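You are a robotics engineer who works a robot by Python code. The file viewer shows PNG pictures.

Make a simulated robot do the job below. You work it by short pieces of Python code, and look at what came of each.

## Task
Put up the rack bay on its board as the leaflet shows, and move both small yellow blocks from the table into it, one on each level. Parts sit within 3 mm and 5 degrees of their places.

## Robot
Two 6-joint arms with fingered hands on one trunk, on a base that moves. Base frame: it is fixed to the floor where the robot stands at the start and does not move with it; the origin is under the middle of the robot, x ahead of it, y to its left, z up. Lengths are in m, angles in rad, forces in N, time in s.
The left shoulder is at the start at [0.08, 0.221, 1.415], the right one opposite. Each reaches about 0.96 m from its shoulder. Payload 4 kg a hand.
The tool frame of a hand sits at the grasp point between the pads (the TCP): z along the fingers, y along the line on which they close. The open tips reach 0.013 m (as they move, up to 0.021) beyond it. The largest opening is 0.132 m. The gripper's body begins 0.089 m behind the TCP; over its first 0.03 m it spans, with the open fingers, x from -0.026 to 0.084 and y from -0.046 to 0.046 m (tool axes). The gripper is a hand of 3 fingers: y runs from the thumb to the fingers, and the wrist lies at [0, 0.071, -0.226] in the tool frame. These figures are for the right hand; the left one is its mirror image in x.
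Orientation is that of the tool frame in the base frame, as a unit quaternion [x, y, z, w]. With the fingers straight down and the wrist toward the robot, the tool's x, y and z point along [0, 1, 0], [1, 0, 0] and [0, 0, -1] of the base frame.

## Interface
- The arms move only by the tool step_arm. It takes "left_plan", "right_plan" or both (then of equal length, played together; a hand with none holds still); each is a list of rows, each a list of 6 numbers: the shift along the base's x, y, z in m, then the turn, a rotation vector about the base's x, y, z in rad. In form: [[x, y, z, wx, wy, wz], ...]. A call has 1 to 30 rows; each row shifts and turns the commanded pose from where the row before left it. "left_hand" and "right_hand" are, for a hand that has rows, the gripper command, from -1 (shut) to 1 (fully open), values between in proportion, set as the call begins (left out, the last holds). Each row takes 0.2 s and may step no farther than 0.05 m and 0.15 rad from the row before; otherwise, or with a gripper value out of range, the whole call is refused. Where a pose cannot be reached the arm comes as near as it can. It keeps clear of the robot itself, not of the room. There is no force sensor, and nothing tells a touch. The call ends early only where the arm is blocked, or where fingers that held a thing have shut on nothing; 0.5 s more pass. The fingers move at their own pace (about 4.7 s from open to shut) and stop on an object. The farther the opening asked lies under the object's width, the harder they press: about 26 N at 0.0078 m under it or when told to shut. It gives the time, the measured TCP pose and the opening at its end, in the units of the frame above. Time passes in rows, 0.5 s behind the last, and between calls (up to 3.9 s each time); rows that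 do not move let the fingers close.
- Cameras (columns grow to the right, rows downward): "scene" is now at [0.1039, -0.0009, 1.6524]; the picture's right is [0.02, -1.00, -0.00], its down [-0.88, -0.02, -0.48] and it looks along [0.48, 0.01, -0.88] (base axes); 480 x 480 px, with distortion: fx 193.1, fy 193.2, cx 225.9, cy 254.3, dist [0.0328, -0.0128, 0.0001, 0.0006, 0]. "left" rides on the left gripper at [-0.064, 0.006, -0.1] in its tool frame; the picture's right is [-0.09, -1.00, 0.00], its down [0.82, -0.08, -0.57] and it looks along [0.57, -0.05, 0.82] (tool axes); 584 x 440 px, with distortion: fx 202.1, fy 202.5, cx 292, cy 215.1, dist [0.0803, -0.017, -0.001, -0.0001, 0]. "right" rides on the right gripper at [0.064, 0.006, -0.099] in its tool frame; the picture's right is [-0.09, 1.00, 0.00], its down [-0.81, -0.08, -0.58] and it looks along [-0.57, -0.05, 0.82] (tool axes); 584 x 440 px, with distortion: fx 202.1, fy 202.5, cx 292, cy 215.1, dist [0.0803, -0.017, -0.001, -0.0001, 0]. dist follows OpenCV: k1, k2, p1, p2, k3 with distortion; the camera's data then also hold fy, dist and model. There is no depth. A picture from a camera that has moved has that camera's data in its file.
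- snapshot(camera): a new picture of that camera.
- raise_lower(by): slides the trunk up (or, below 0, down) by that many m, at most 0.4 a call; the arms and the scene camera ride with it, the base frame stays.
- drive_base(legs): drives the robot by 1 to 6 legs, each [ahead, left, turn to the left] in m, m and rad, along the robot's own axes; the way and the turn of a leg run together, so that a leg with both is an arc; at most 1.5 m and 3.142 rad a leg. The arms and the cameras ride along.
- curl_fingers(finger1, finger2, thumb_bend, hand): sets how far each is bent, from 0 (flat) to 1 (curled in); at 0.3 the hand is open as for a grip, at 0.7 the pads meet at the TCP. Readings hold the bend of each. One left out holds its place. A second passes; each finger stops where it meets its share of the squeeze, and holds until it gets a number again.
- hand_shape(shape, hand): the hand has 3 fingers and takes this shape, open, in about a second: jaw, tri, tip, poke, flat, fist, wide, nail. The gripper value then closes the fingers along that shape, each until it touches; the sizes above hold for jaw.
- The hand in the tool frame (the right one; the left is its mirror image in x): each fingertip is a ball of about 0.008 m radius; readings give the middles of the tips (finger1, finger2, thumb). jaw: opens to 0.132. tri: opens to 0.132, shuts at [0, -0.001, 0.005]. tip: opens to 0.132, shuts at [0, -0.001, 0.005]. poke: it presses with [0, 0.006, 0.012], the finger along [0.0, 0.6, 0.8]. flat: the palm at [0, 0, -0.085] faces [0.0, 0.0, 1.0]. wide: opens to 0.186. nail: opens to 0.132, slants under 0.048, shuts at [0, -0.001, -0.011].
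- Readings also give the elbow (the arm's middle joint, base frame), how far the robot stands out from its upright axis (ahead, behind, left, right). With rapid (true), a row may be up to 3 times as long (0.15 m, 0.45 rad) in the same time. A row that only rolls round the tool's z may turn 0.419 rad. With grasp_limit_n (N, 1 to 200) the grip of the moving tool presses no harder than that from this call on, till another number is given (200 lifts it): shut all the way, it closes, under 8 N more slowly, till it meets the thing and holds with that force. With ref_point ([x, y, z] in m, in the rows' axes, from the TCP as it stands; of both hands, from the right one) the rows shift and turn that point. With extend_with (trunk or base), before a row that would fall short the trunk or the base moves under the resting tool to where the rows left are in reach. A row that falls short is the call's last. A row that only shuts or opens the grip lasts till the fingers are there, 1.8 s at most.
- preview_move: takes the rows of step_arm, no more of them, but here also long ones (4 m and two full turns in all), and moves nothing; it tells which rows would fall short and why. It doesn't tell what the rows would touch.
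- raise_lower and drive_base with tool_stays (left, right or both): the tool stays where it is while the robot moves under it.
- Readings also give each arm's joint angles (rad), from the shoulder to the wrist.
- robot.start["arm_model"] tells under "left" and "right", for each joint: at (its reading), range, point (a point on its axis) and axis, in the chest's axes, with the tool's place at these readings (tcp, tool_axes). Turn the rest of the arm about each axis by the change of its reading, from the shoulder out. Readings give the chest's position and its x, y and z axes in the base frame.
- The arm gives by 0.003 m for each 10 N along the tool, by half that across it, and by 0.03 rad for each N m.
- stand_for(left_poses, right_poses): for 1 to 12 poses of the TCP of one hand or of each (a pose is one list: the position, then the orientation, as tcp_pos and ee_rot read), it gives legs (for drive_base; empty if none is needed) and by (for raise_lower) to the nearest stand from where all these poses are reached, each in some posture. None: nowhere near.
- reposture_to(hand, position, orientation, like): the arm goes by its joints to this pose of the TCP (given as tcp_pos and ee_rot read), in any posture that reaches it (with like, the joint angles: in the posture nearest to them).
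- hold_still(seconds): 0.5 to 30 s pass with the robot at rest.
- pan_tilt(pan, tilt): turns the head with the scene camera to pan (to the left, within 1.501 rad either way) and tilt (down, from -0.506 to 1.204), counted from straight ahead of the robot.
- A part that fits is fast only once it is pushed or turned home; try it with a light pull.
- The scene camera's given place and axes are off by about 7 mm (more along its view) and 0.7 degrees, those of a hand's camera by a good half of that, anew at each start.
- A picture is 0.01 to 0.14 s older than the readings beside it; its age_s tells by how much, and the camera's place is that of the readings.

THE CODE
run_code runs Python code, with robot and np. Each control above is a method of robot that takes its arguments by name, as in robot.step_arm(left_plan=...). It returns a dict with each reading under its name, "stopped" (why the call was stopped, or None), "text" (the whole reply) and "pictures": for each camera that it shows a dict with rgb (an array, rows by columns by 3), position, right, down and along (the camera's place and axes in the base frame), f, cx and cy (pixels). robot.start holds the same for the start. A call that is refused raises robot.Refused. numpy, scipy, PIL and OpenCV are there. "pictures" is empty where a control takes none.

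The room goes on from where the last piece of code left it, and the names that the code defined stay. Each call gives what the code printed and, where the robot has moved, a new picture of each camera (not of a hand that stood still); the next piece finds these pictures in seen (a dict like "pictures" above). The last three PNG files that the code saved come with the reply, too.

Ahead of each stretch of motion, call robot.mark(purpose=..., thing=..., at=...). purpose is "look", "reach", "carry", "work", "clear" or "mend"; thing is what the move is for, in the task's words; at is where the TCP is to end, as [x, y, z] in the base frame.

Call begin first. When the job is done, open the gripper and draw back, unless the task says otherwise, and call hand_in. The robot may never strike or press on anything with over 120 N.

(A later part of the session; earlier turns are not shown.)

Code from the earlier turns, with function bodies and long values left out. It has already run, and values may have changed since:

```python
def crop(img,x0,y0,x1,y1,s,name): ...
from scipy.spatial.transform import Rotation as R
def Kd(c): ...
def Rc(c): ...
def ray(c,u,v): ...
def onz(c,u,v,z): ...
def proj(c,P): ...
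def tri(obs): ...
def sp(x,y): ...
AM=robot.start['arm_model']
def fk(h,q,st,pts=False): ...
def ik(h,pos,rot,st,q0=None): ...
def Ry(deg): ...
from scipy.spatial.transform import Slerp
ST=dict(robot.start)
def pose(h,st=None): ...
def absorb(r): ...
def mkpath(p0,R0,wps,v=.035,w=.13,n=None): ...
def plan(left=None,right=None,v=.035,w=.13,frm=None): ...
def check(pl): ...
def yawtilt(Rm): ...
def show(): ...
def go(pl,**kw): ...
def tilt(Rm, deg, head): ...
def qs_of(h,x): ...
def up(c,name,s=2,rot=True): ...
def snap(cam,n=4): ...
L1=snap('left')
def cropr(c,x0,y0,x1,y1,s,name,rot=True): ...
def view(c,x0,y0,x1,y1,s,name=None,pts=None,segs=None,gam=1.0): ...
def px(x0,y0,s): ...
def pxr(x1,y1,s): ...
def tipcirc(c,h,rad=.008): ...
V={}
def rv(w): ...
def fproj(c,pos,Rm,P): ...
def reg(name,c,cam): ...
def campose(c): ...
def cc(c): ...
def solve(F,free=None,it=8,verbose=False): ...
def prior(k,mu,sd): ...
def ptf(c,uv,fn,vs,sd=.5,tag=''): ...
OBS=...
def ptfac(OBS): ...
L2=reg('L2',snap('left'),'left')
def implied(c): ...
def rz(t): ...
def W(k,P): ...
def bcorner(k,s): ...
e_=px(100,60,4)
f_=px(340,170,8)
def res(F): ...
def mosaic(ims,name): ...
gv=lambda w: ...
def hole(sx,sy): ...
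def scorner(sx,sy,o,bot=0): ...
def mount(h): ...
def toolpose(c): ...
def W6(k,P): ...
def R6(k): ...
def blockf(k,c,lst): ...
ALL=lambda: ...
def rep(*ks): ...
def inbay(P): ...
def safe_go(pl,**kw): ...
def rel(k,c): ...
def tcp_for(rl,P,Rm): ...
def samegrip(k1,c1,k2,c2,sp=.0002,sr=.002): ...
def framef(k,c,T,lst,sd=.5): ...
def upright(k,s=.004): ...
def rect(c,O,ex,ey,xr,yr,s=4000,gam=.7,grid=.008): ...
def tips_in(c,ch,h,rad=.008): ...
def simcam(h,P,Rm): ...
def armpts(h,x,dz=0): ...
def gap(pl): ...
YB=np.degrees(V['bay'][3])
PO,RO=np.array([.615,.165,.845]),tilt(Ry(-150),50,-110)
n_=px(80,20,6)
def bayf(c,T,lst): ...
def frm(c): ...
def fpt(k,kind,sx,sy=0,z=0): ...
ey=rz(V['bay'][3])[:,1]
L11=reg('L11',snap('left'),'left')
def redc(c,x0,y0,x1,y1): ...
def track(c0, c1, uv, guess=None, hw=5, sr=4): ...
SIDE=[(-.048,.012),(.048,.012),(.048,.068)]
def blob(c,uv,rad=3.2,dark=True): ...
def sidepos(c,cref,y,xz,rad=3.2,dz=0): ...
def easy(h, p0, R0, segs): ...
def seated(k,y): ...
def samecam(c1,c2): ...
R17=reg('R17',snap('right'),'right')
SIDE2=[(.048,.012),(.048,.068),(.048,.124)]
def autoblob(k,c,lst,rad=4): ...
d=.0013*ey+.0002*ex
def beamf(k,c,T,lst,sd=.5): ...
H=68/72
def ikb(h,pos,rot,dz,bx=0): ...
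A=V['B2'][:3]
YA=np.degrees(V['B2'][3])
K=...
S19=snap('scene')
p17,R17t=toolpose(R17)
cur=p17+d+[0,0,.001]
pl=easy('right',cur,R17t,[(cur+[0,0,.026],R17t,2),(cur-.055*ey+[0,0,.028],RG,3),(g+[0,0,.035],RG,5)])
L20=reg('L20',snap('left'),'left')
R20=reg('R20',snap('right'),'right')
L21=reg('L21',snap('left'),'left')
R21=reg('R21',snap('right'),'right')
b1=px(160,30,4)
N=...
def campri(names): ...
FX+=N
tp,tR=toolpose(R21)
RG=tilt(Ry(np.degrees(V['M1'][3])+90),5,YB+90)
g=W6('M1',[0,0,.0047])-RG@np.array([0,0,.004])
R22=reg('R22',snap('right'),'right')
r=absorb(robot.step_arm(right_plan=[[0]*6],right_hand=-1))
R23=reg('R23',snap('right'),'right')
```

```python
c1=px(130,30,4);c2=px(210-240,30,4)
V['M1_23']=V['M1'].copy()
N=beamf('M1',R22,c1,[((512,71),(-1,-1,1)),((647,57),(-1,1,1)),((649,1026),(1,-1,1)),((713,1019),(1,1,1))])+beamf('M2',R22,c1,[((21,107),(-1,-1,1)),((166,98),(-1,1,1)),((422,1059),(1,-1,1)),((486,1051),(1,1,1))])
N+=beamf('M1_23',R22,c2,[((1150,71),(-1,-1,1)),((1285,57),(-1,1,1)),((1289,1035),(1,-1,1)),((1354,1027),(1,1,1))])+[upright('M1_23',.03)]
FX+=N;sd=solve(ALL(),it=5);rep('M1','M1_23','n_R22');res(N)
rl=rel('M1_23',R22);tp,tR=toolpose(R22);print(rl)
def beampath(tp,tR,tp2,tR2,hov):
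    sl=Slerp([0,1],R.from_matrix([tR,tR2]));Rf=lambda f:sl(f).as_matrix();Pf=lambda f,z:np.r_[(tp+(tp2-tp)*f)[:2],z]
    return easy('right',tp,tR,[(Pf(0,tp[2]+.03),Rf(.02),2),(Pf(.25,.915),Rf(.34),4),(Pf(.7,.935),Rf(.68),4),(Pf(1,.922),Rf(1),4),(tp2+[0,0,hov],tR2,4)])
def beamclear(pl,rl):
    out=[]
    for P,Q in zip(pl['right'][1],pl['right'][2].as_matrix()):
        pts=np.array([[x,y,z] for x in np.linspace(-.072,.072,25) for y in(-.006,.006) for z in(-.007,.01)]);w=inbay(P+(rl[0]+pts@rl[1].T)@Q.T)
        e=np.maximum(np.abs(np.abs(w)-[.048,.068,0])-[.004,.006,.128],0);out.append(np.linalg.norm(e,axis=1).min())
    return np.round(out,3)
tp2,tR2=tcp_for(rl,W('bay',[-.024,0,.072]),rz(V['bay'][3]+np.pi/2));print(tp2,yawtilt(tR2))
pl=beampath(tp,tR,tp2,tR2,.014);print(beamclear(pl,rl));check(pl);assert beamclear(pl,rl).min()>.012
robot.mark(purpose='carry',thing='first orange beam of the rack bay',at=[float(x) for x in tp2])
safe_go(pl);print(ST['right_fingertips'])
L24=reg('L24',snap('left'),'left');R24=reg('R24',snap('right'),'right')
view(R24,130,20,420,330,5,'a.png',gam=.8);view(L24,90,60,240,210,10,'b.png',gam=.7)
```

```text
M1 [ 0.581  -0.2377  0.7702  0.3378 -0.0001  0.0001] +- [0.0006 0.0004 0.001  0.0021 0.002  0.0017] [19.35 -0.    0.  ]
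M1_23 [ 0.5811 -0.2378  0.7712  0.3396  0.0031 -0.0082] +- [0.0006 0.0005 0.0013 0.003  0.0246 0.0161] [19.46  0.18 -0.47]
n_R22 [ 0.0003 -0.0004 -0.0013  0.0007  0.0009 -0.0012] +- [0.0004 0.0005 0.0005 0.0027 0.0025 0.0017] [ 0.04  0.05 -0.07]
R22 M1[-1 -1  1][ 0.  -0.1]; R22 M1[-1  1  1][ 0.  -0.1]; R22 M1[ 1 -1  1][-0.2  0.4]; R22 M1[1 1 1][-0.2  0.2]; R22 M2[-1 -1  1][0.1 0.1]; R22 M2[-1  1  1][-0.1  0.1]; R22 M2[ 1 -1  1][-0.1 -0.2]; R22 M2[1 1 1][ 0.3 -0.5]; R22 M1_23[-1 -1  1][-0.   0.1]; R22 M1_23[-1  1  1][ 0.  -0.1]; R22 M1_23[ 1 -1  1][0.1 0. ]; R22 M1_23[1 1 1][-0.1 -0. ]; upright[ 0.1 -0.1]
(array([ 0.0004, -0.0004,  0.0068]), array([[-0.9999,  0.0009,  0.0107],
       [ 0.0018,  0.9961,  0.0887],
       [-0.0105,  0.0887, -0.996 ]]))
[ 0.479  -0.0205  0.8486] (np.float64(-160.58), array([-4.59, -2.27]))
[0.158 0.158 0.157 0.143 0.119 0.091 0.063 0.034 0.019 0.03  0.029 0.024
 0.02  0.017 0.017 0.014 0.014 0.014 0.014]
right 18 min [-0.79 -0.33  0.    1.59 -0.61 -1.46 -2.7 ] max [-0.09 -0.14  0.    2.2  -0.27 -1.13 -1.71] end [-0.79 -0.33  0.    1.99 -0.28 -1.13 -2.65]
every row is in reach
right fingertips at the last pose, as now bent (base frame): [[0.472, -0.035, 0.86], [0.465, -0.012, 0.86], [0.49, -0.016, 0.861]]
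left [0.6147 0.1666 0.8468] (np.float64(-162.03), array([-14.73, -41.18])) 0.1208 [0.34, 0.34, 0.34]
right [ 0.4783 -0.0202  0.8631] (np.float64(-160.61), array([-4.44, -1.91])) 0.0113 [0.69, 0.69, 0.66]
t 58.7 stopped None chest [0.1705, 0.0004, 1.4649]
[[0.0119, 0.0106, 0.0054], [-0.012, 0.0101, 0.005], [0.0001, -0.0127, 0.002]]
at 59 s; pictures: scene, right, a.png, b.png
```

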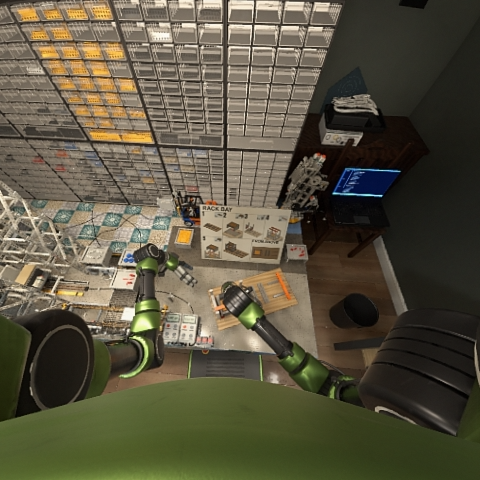

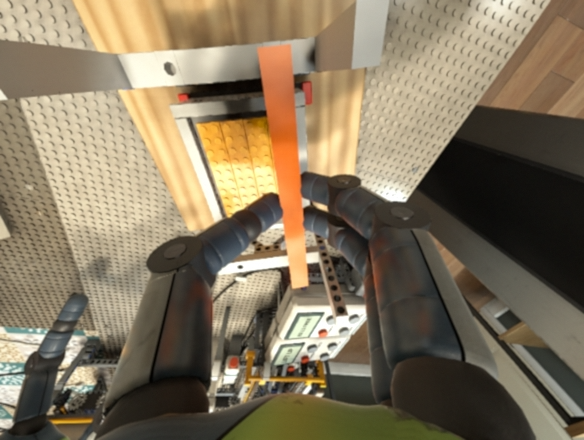

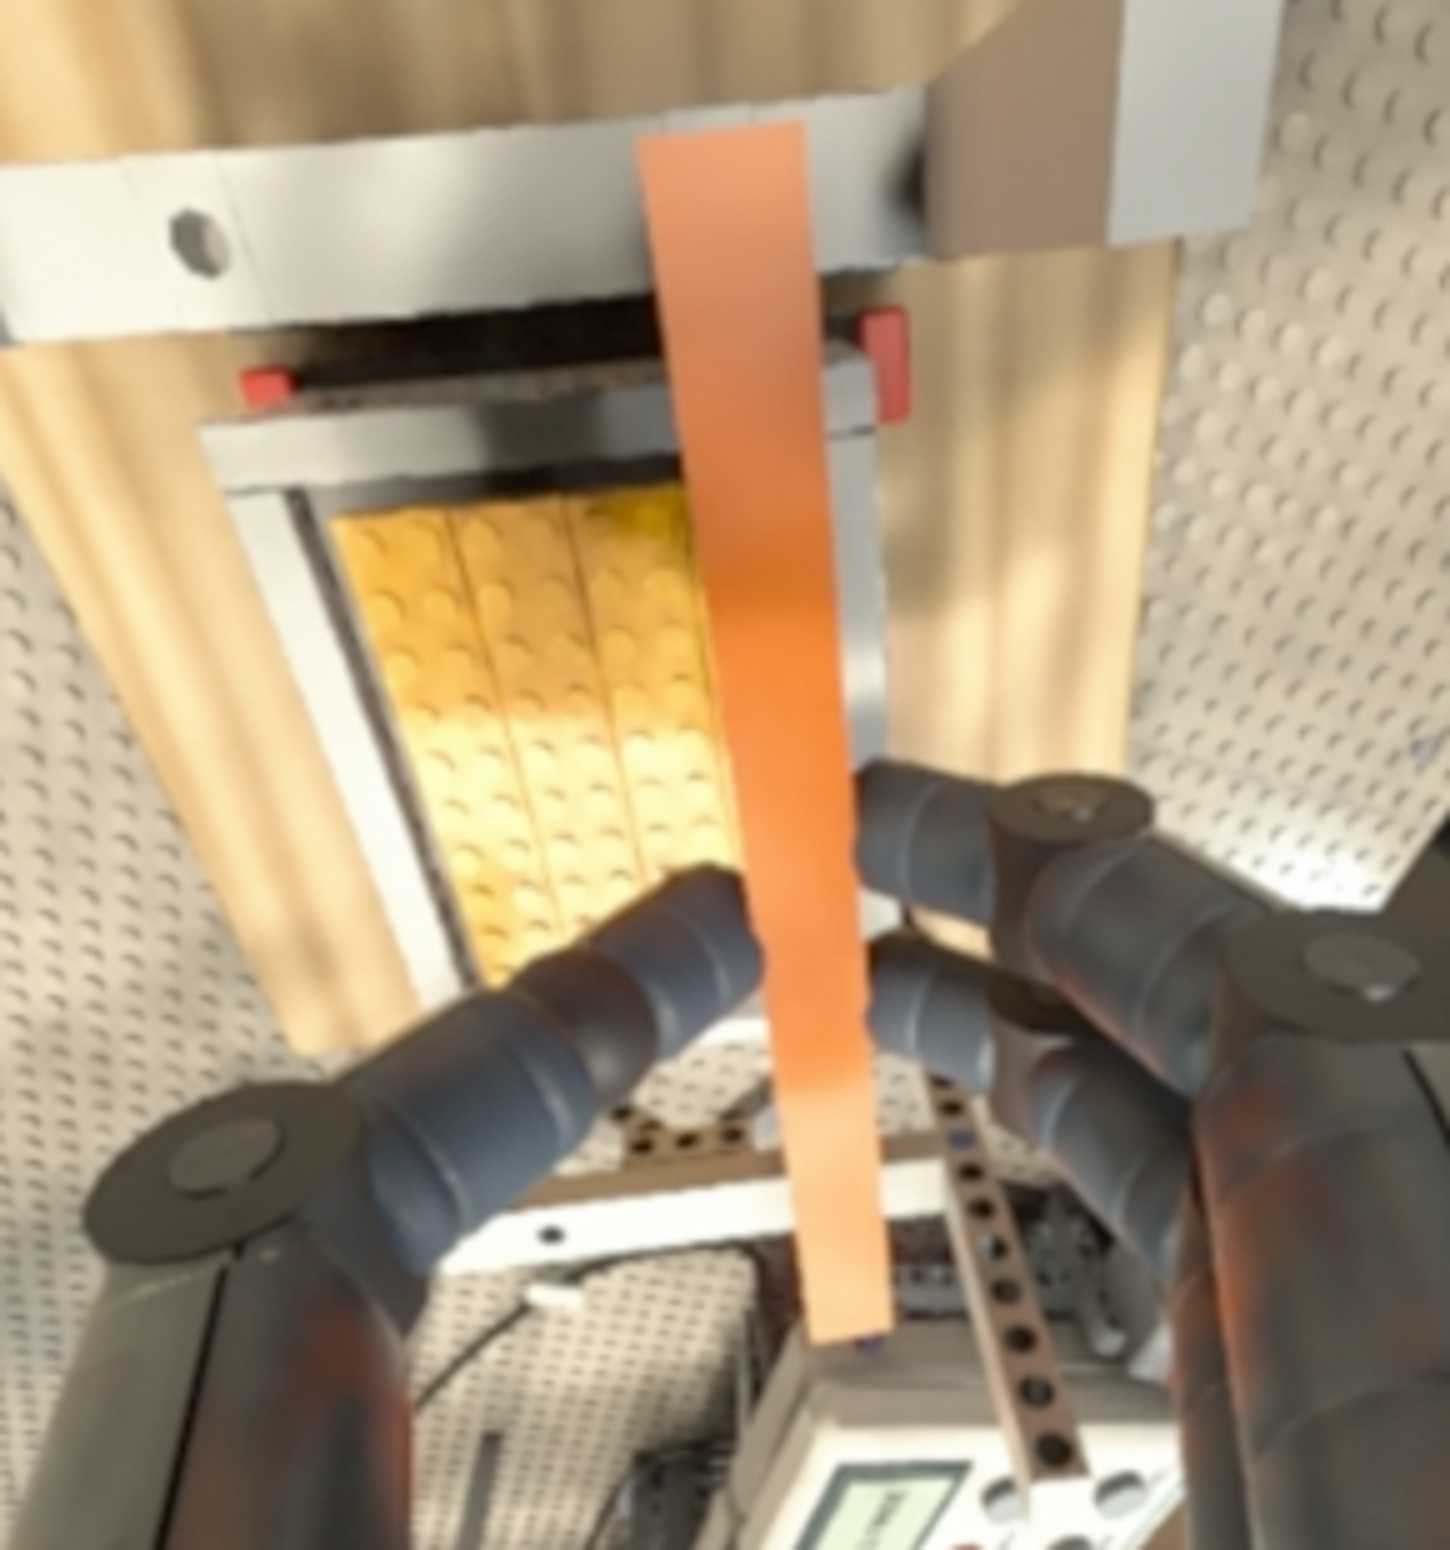

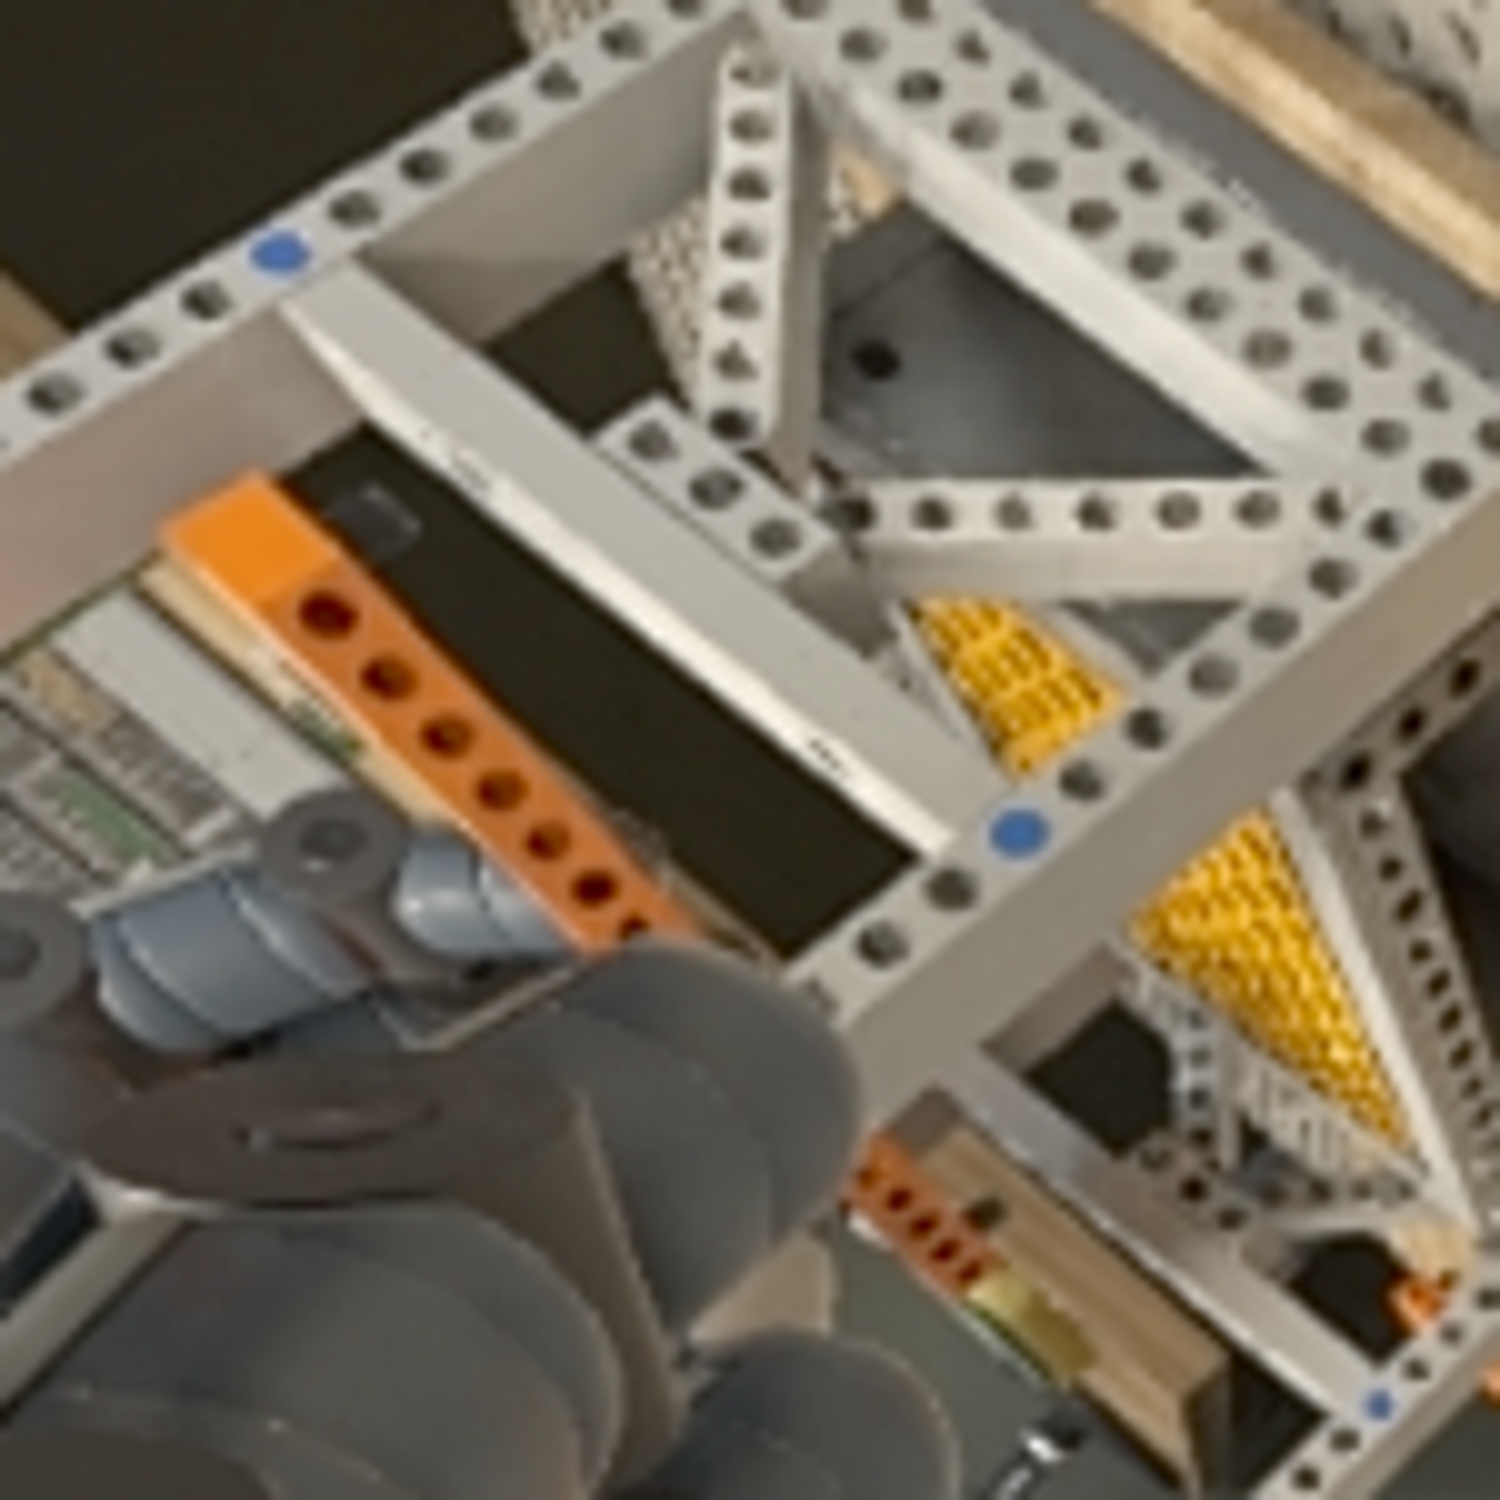

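```python
d1=px(130,20,5);d2=px(90,60,10)
def leftreg(c,near=True):
    N=framef('F1f',c,lambda *x:blob(c,n_(*x),4.6),[((229,393),('blue',-1,1)),((672,741),('blue',1,1))])+framef('F1f',c,lambda *x:blob(c,n_(*x),3.6),[((511,215),('side',-.048,1,.012)),((928,528),('side',.048,1,.012))])
    return N+framef('F2f',c,lambda *x:blob(c,n_(*x),2.4),[((889,1084),('blue',1,1)),((724,1243),('side',.048,1,.124)),((1034,938),('side',.048,1,.012))])
V['M1_24']=np.r_[W('bay',[-.024,0,.086]),V['bay'][3]+np.pi/2,0,0]
N=beamf('M1_24',R24,d1,[((636,138),(-1,-1,1)),((804,120),(-1,1,1)),((812,1346),(1,-1,1)),((893,1333),(1,1,1))])
N+=beamf('M1_24',L24,d2,[((153,532),(1,1,1)),((255,467),(1,1,0)),((338,547),(1,-1,0)),((326,614),(H,-1,.5)),((594,887),(28/72,-1,.5)),((965,1300),(-1,-1,1)),((1000,1265),(-1,-1,0))])
N+=framef('F2f',R24,d1,[((200,243),('hole',1)),((921,86),('junc',-1,-1)),((927,262),('junc',-1,1)),((1109,247),('topin',-1,1)),((1250,228),('top',-1,1)),((14,343),('junc',1,1))])
N+=framef('F1f',R24,d1,[((551,1236),('hole',1)),((961,1139),('blue',-1,-1)),((1053,1449),('side',-.048,-1,.124)),((688,1140),('side',0,-1,.06))])+blockf('B1_f',R24,[(d1(196,427),(1,-1,1))])+leftreg(L24)
FX+=N;sd=solve(ALL(),it=5);rep('md','M1_24','F1f','F2f','B1_f','n_R24','n_L24');res(N)
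def pins(k,sx):
    P=inbay(W6(k,[[-.068,0,-.006],[.068,0,-.006]]));Hh=inbay([W6('F2f',[sx*.024,0,.072]),W6('F1f',[sx*.024,0,.072])]);print('pin tips - holes (mm)',((P-Hh)*1000).round(2).tolist(),'holes',Hh.tolist());return Hh
Hh=pins('M1_24',-1)
rl=rel('M1_24',R24);tp,tR=toolpose(R24);tp2,tR2=tcp_for(rl,W('bay',Hh.mean(0)),rz(V['bay'][3]+np.pi/2));print(rl,tp,yawtilt(tR),tp2,yawtilt(tR2))
view(L24,90,60,240,210,10,'b.png',gam=.5,pts=fproj(L24,*campose(L24),W6('M1_24',[[-.068,0,-.0065],[.068,0,-.0065],[.068,0,0]])))
```

```text
md [0.0719 0.0063 0.0098] +- [0.0001 0.     0.0002] 
M1_24 [ 0.4785 -0.0202  0.8562  1.9113  0.0177 -0.0413] +- [0.0005 0.0004 0.0009 0.0028 0.0108 0.0238] [109.51   1.01  -2.37]
F1f [ 0.479   0.0511  0.7696  0.3414 -0.0023 -0.0011] +- [0.0005 0.0004 0.0008 0.0023 0.0029 0.002 ] [19.56 -0.13 -0.06]
F2f [ 0.5243 -0.0771  0.7696  0.3394  0.0008 -0.0011] +- [0.0005 0.0004 0.0008 0.0023 0.0025 0.0023] [19.45  0.05 -0.06]
B1_f [ 0.5029 -0.0127  0.7627  0.34    0.0015 -0.0001] +- [0.0005 0.0003 0.0009 0.0017 0.0025 0.0028] [19.48  0.09 -0.01]
n_R24 [-0.0002 -0.0002 -0.0006 -0.001   0.0023  0.0006] +- [0.0007 0.0006 0.0004 0.0023 0.0022 0.0019] [-0.05  0.13  0.03]
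n_L24 [ 0.0002 -0.0015 -0.0004  0.0006  0.0002  0.001 ] +- [0.0007 0.0007 0.0007 0.0023 0.0023 0.0021] [0.03 0.01 0.06]
R24 M1_24[-1 -1  1][-0.1 -0.1]; R24 M1_24[-1  1  1][0.1 0.1]; R24 M1_24[ 1 -1  1][-0.  -0.3]; R24 M1_24[1 1 1][-0.3 -0.4]; L24 M1_24[1 1 1][-0.2 -0.4]; L24 M1_24[1 1 0][-0.6  0.3]; L24 M1_24[ 1 -1  0][0.2 0.4]; L24 M1_24[ 0.9 -1.   0.5][-0.1 -0. ]; L24 M1_24[ 0.4 -1.   0.5][-0.  -0.1]; L24 M1_24[-1 -1  1][-0.8  0.1]; L24 M1_24[-1 -1  0][ 0.7 -0.3]; R24 F2f('hole', 1)[0.1 0.5]; R24 F2f('junc', -1, -1)[1.  0.1]; R24 F2f('junc', -1, 1)[ 0.2 -0.3]; R24 F2f('topin', -1, 1)[-0.4  0.1]; R24 F2f('top', -1, 1)[ 0.  -0.2]; R24 F2f('junc', 1, 1)[-0.4 -0. ]; R24 F1f('hole', 1)[0.3 0.1]; R24 F1f('blue', -1, -1)[-0.   0.3]; R24 F1f('side', -0.048, -1, 0.124)[0. 0.]; R24 F1f('side', 0, -1, 0.06)[-0.1  0.5]; R24 B1_f(1, -1, 1)[ 0.1 -0.2]; L24 F1f('blue', -1, 1)[2.  2.3]; L24 F1f('blue', 1, 1)[ 0.  -0.4]; L24 F1f('side', -0.048, 1, 0.012)[-0.1 -0.3]; L24 F1f('side', 0.048, 1, 0.012)[0.1 0. ]; L24 F2f('blue', 1, 1)[ 0.  -0.1]; L24 F2f('side', 0.048, 1, 0.124)[-0.1 -0.3]; L24 F2f('side', 0.048, 1, 0.012)[0.  0.1]
pin tips - holes (mm) [[0.14, 0.99, 8.45], [-0.07, 0.86, 8.79]] holes [[-0.024117900418737088, -0.06802289851137905, 0.07186275804105657], [-0.023864874348753225, 0.06811075132628883, 0.07190707061408541]]
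(array([ 0.0004, -0.0009,  0.0071]), array([[-1.    ,  0.0015,  0.0086],
       [ 0.0027,  0.9909,  0.1345],
       [-0.0083,  0.1345, -0.9909]])) [ 0.4781 -0.0199  0.8633] (np.float64(-160.62), array([-4.75, -2.02])) [ 0.4789 -0.0205  0.8487] (np.float64(-160.63), array([-7.11, -3.03]))
at 59 s; pictures: b.png
```

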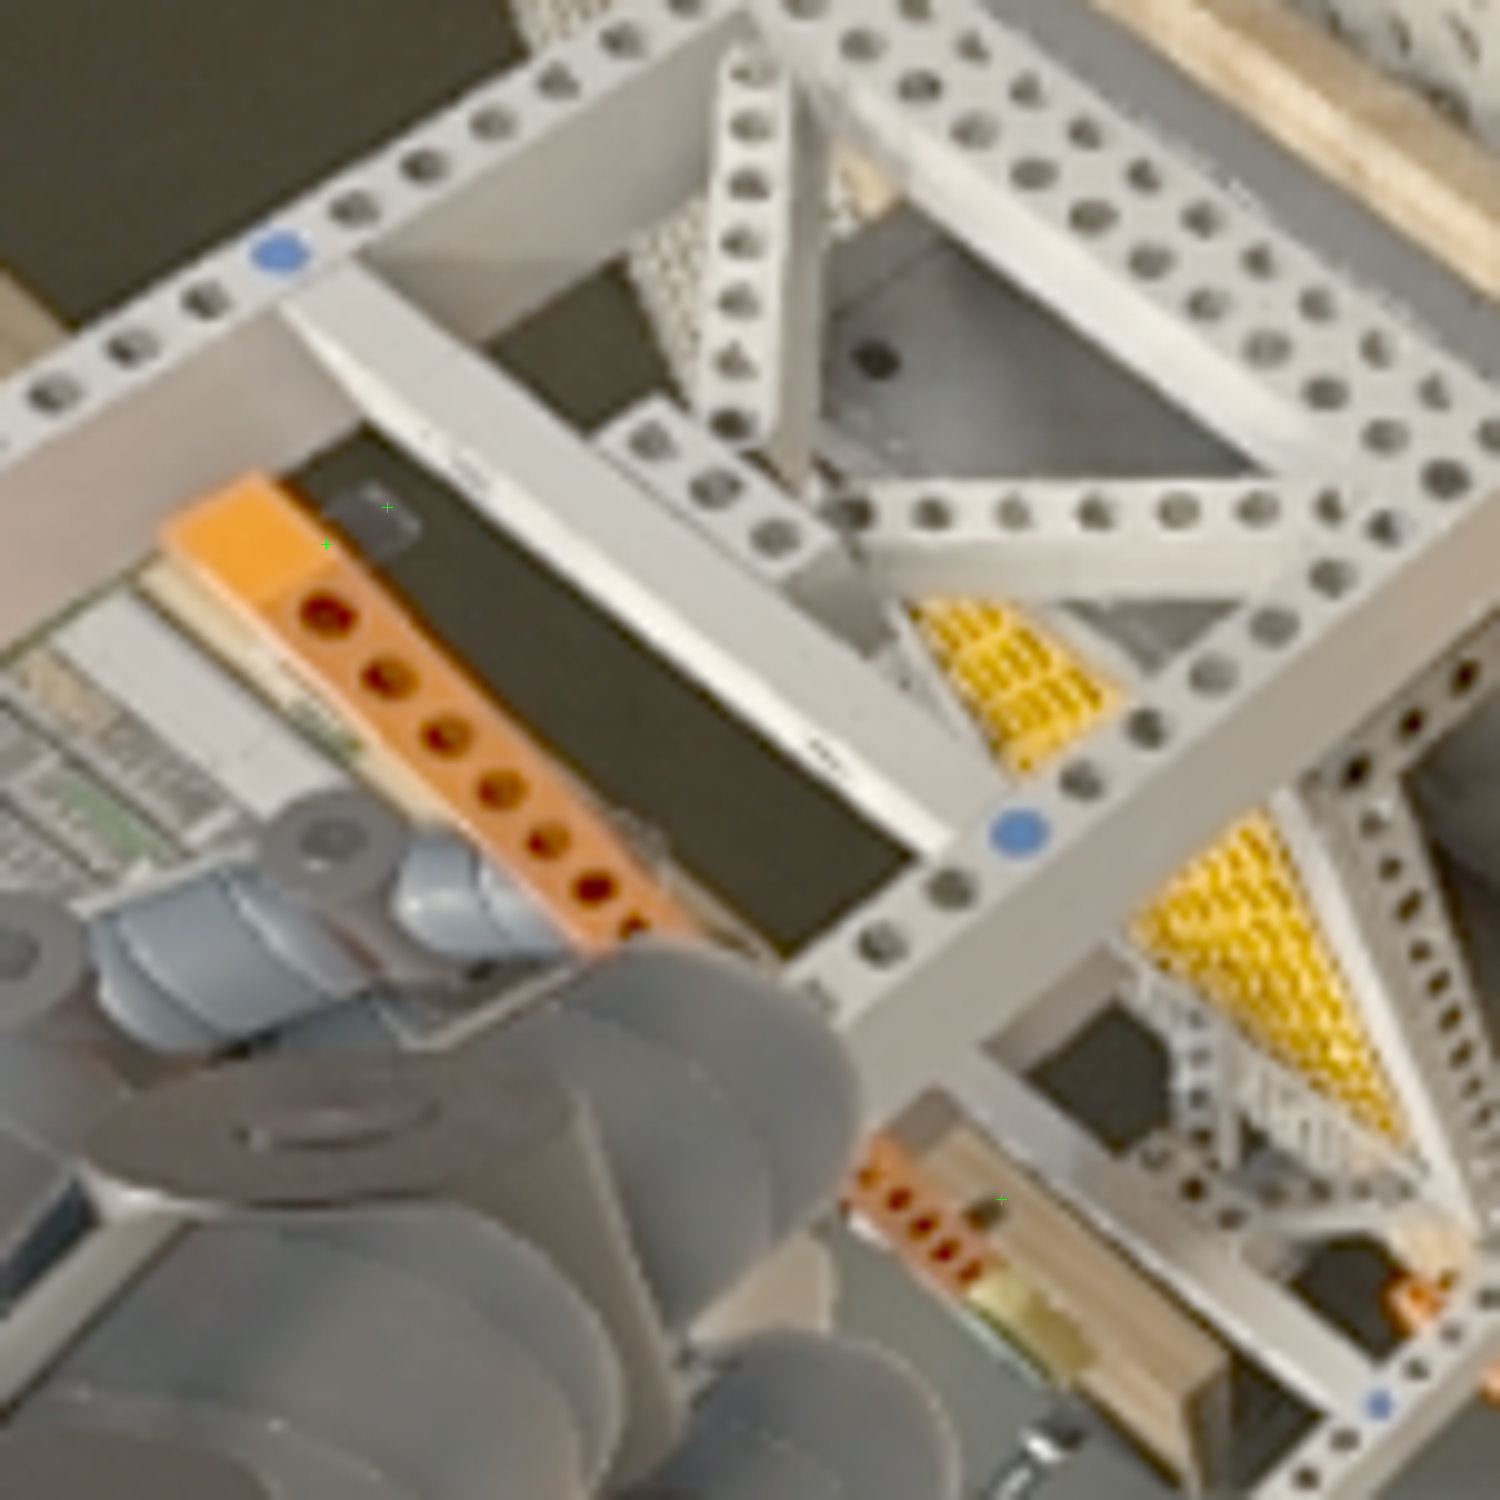

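```python
FX=[f for f in FX if f['tag'] not in("L24 F1f('blue', -1, 1)","L21 F1f('blue', -1, 1)")]+framef('F1f',L24,d2,[((281,255),('blue',-1,1))])
sd=solve(ALL(),it=3);Hh=pins('M1_24',-1);rep('M1_24')
rl=rel('M1_24',R24);tp,tR=toolpose(R24);tp2,tR2=tcp_for(rl,W('bay',Hh.mean(0)),rz(V['bay'][3]+np.pi/2))
w=R.from_matrix(tR2@tR.T).as_rotvec();w=w-.4*(w@ey)*ey
tipm=W6('M1_24',[0,0,-.005]);d=W('bay',Hh.mean(0)-[0,0,.005])-(tp+rv(w)@(tipm-tp));print(d,np.degrees(w))
assert np.abs(d[:2]).max()<.002
robot.mark(purpose='work',thing='first orange beam, pressed into both frames',at=[float(x) for x in tp+d])
rows=[[d[0],d[1],-.003,*w],[0,0,-.004,0,0,0],[0,0,-.003,0,0,0],[0,0,-.002,0,0,0],[0,0,d[2]+.012+.0006,0,0,0]]
r=absorb(robot.step_arm(right_plan=[[float(x) for x in a_] for a_ in rows]));show()
cur=tp+d+[0,0,.0006];curR=rv(w)@tR
L25=reg('L25',snap('left'),'left');R25=reg('R25',snap('right'),'right')
def beampos(c,cref,sx,ys,dz=.001):
    sh=np.mean([track(cref,c,u)[0]-u for u in[(250,120),(175,44),(259,166)]],0);out=[];x=sx*.024+.006
    for y,rad in ys:
        uv=blob(c,fproj(cref,*campose(cref),W('bay',[x,y,.077+dz]))[0]+sh,rad)-sh;o,dd=ray(cc(cref),*uv);o=inbay(o);dd=dd@rz(V['bay'][3]);P=o+dd*(y-o[1])/dd[1];out.append([(P[0]-x)*1000,(P[2]-.077)*1000])
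    return np.round(out,2).tolist(),sh
YS=[(.068,3.6),(.028,2.8),(-.060,1.7),(-.068,1.7)]
print(beampos(L25,L24,-1,YS))
view(R25,130,20,420,330,5,'a.png',gam=.8);view(L25,90,60,240,210,10,'b.png',gam=.7)
```

```text
pin tips - holes (mm) [[0.03, 1.04, 8.53], [-0.34, 1.17, 8.7]] holes [[-0.02417906392155642, -0.06796154715672921, 0.07188021441180203], [-0.023848721159922447, 0.06790550456266135, 0.07194478412980876]]
M1_24 [ 0.4783 -0.0202  0.8564  1.9121  0.0145 -0.0358] +- [0.0005 0.0004 0.0009 0.0028 0.0108 0.0237] [109.56   0.83  -2.05]
[ 0.0008 -0.0009 -0.0146] [-0.5336  1.2177 -0.0159]
left [0.6144 0.1666 0.8469] (np.float64(-162.03), array([-14.73, -41.18])) 0.1208 [0.34, 0.34, 0.34]
right [ 0.4786 -0.02    0.852 ] (np.float64(-160.72), array([-5.4 , -2.48])) 0.0113 [0.69, 0.69, 0.66]
t 59.9 stopped None chest [0.1719, 0.0001, 1.4649]
([[0.44, 0.62], [0.48, 2.34], [0.78, -1.8], [0.79, 5.76]], array([0.1667, 0.0417]))
at 60 s; pictures: scene, right, a.png, b.png
```

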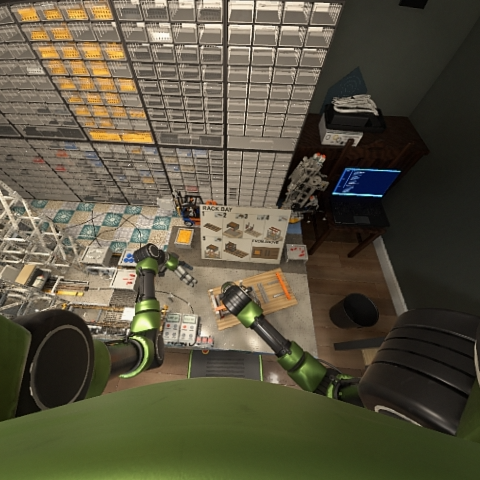

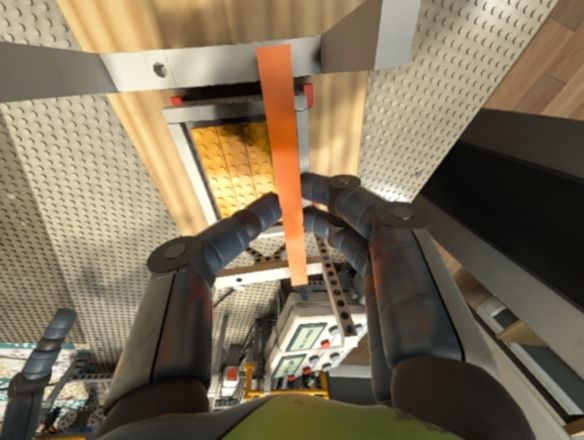

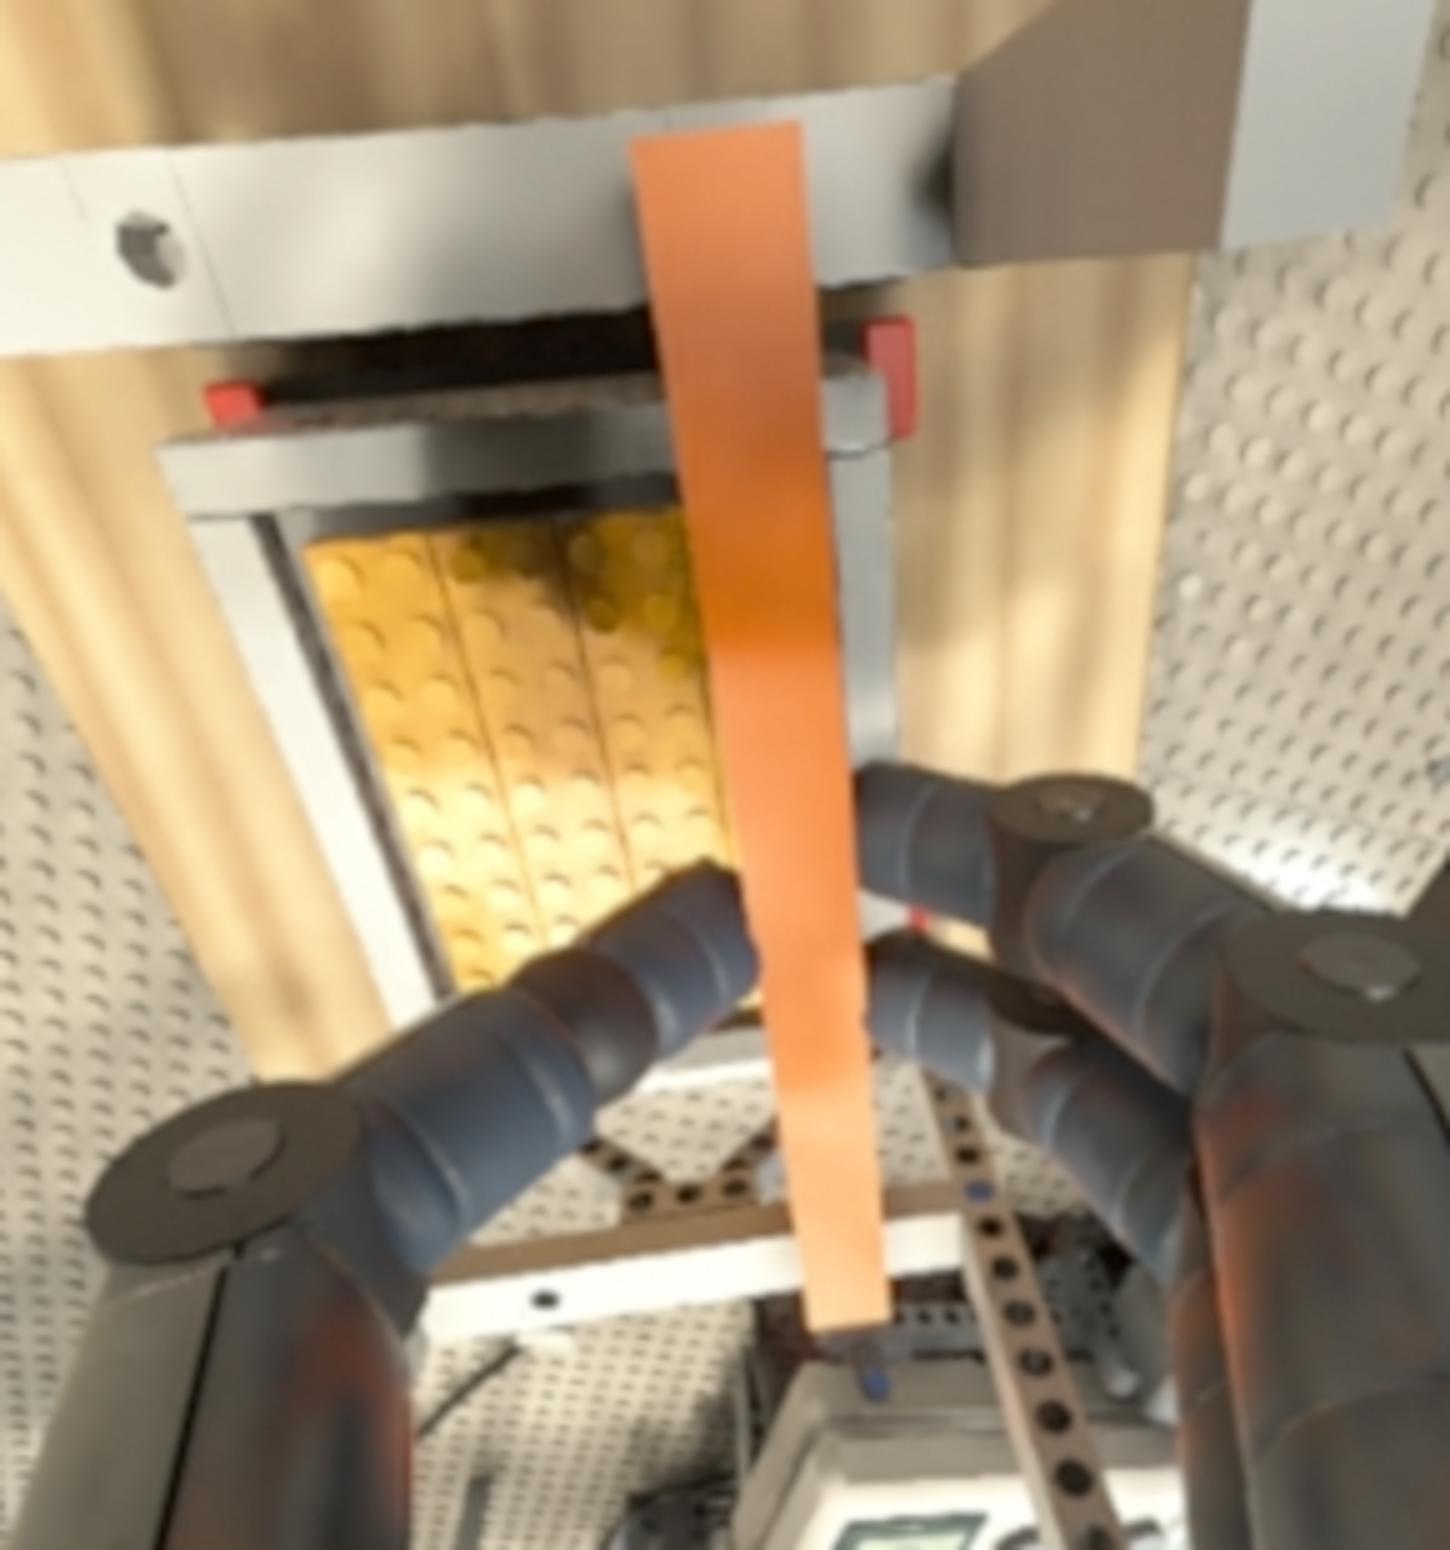

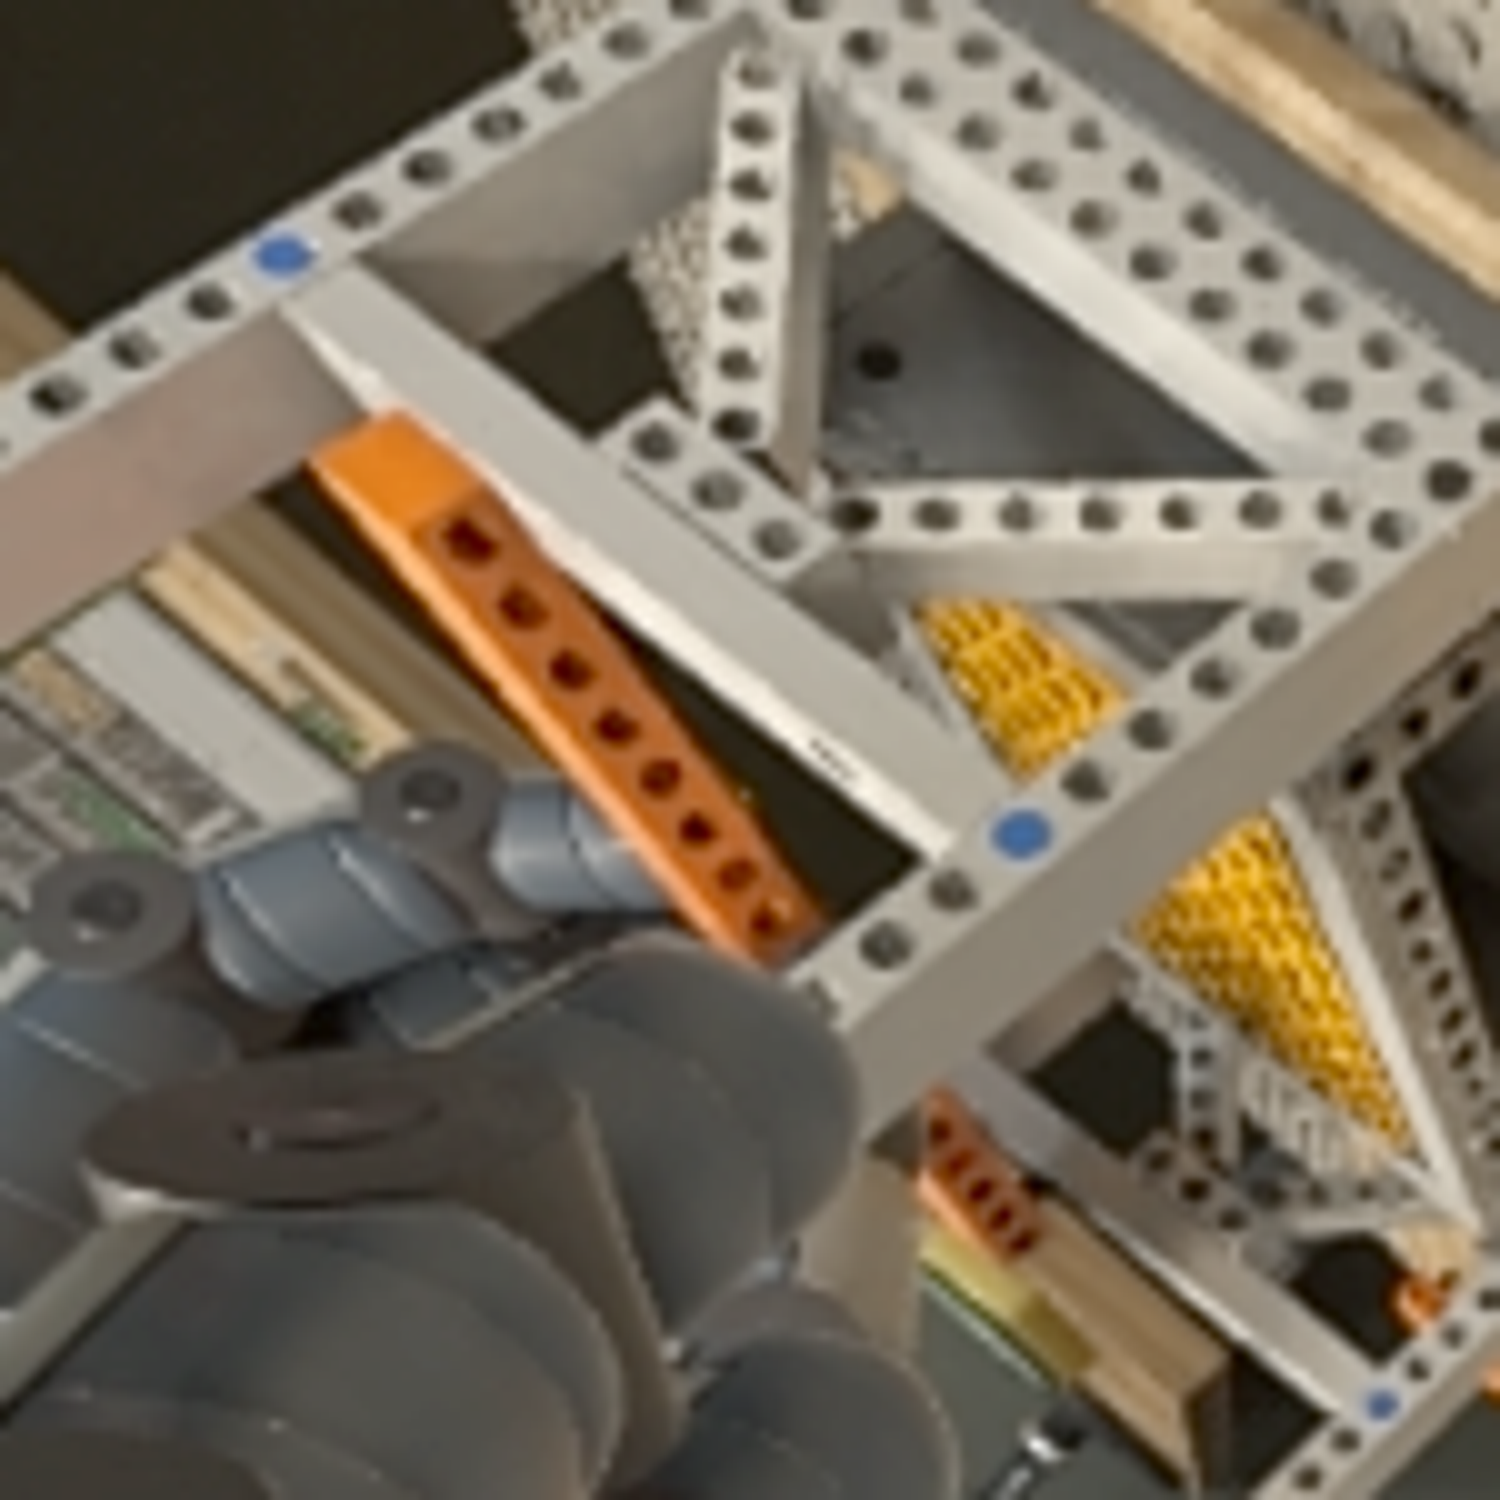

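```python
V['M1_25']=np.r_[W('bay',[-.024,0,.075]),V['bay'][3]+np.pi/2,0,0]
V['F2_25']=V['F2f'].copy();V['F1_25']=V['F1f'].copy()
N=beamf('M1_25',R25,d1,[((630,138),(-1,-1,1)),((801,119),(-1,1,1)),((808,1333),(1,-1,1)),((889,1320),(1,1,1))])
N+=beamf('M1_25',L25,d2,[((300,462),(1,1,1)),((398,403),(1,1,0)),((487,480),(1,-1,0)),((470,540),(H,-1,.5)),((697,827),(28/72,-1,.5)),((1020,1241),(-H,-1,.5))])
N+=framef('F2f',R25,d1,[((152,249),('hole',1)),((951,75),('junc',-1,-1)),((954,265),('junc',-1,1)),((1219,250),('topin',-1,1)),((1390,229),('top',-1,1))])
N+=framef('F1f',R25,d1,[((545,1300),('hole',1)),((980,1188),('blue',-1,-1)),((1075,1477),('side',-.048,-1,.116)),((689,1195),('side',0,-1,.06))])+blockf('B1_f',R25,[(d1(155,447),(1,-1,1))])+leftreg(L25)[1:]+framef('F1f',L25,d2,[((284,257),('blue',-1,1))])
FX+=N;sd=solve(ALL(),it=5);rep('M1_25','F1f','F2f','n_R25');res(N);Hh=pins('M1_25',-1);print(toolpose(R25)[0],cur)
def circ(k,ctr,rad): return W6(k,[[ctr[0]+rad*np.cos(x),ctr[1]+rad*np.sin(x),ctr[2]] for x in np.linspace(0,6.28,50)])
im=view(R25,140,20,340,110,8,segs=np.r_[fproj(R25,*campose(R25),circ('F2f',[-.024,0,.072],.0025)),fproj(R25,*campose(R25),circ('F2f',[.024,0,.072],.0025))],pts=fproj(R25,*campose(R25),W6('M1_25',[[-.068,0,-.006],[-.072,.006,.01],[-.072,-.006,.01]])));im.save('a.png')
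view(L25,175,160,215,200,25,'b.png',gam=.6,pts=fproj(L25,*campose(L25),np.r_[W6('M1_25',[[-.068,0,-.003]]),W6('F2f',[[-.024,0,.072]])]))
```

```text
M1_25 [ 0.4795 -0.0205  0.845   1.9124 -0.0311 -0.0251] +- [0.0005 0.0004 0.0009 0.0028 0.0117 0.0246] [109.57  -1.78  -1.44]
F1f [0.479  0.0512 0.7698 0.3434 0.0007 0.0007] +- [0.0004 0.0003 0.0008 0.0022 0.0027 0.0019] [19.68  0.04  0.04]
F2f [ 0.5244 -0.0771  0.7697  0.3391 -0.0006 -0.0027] +- [0.0004 0.0003 0.0008 0.0021 0.0021 0.0021] [19.43 -0.04 -0.16]
n_R25 [-0.0004 -0.0008  0.0008  0.001   0.0026 -0.0008] +- [0.0006 0.0006 0.0004 0.002  0.0021 0.0017] [ 0.06  0.15 -0.05]
R25 M1_25[-1 -1  1][-0.3 -0. ]; R25 M1_25[-1  1  1][0.3 0.1]; R25 M1_25[ 1 -1  1][ 0.3 -0. ]; R25 M1_25[1 1 1][-0.2  0.1]; L25 M1_25[1 1 1][ 0.2 -0.4]; L25 M1_25[1 1 0][-0.3  0.1]; L25 M1_25[ 1 -1  0][ 0.1 -0. ]; L25 M1_25[ 0.9 -1.   0.5][0.  0.2]; L25 M1_25[ 0.4 -1.   0.5][0.1 0.2]; L25 M1_25[-0.9 -1.   0.5][ 0.2 -0.1]; R25 F2f('hole', 1)[-0.3  0.4]; R25 F2f('junc', -1, -1)[1.  0.1]; R25 F2f('junc', -1, 1)[0.3 0.4]; R25 F2f('topin', -1, 1)[-0.1  0.2]; R25 F2f('top', -1, 1)[-0.2 -0.7]; R25 F1f('hole', 1)[ 0.2 -0.1]; R25 F1f('blue', -1, -1)[-0.1  0.4]; R25 F1f('side', -0.048, -1, 0.116)[-0.3 -0.2]; R25 F1f('side', 0, -1, 0.06)[0. 0.]; R25 B1_f(1, -1, 1)[-0.1 -0.3]; L25 F1f('blue', 1, 1)[ 0.1 -0.1]; L25 F1f('side', -0.048, 1, 0.012)[-0.2  0.2]; L25 F1f('side', 0.048, 1, 0.012)[-0.1  0.1]; L25 F2f('blue', 1, 1)[-0.1  0. ]; L25 F2f('side', 0.048, 1, 0.124)[-0.  -0.3]; L25 F2f('side', 0.048, 1, 0.012)[-0.   0.3]; L25 F1f('blue', -1, 1)[ 0.1 -0.2]
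pin tips - holes (mm) [[0.89, -0.01, -0.1], [0.53, 0.13, -5.37]] holes [[-0.024189679910508573, -0.0679074790931481, 0.07182243044375725], [-0.023871275654115693, 0.0678591495056235, 0.07195889794968002]]
[ 0.4791 -0.02    0.8515] [ 0.4788 -0.0207  0.8492]
at 60 s; pictures: a.png, b.png
```

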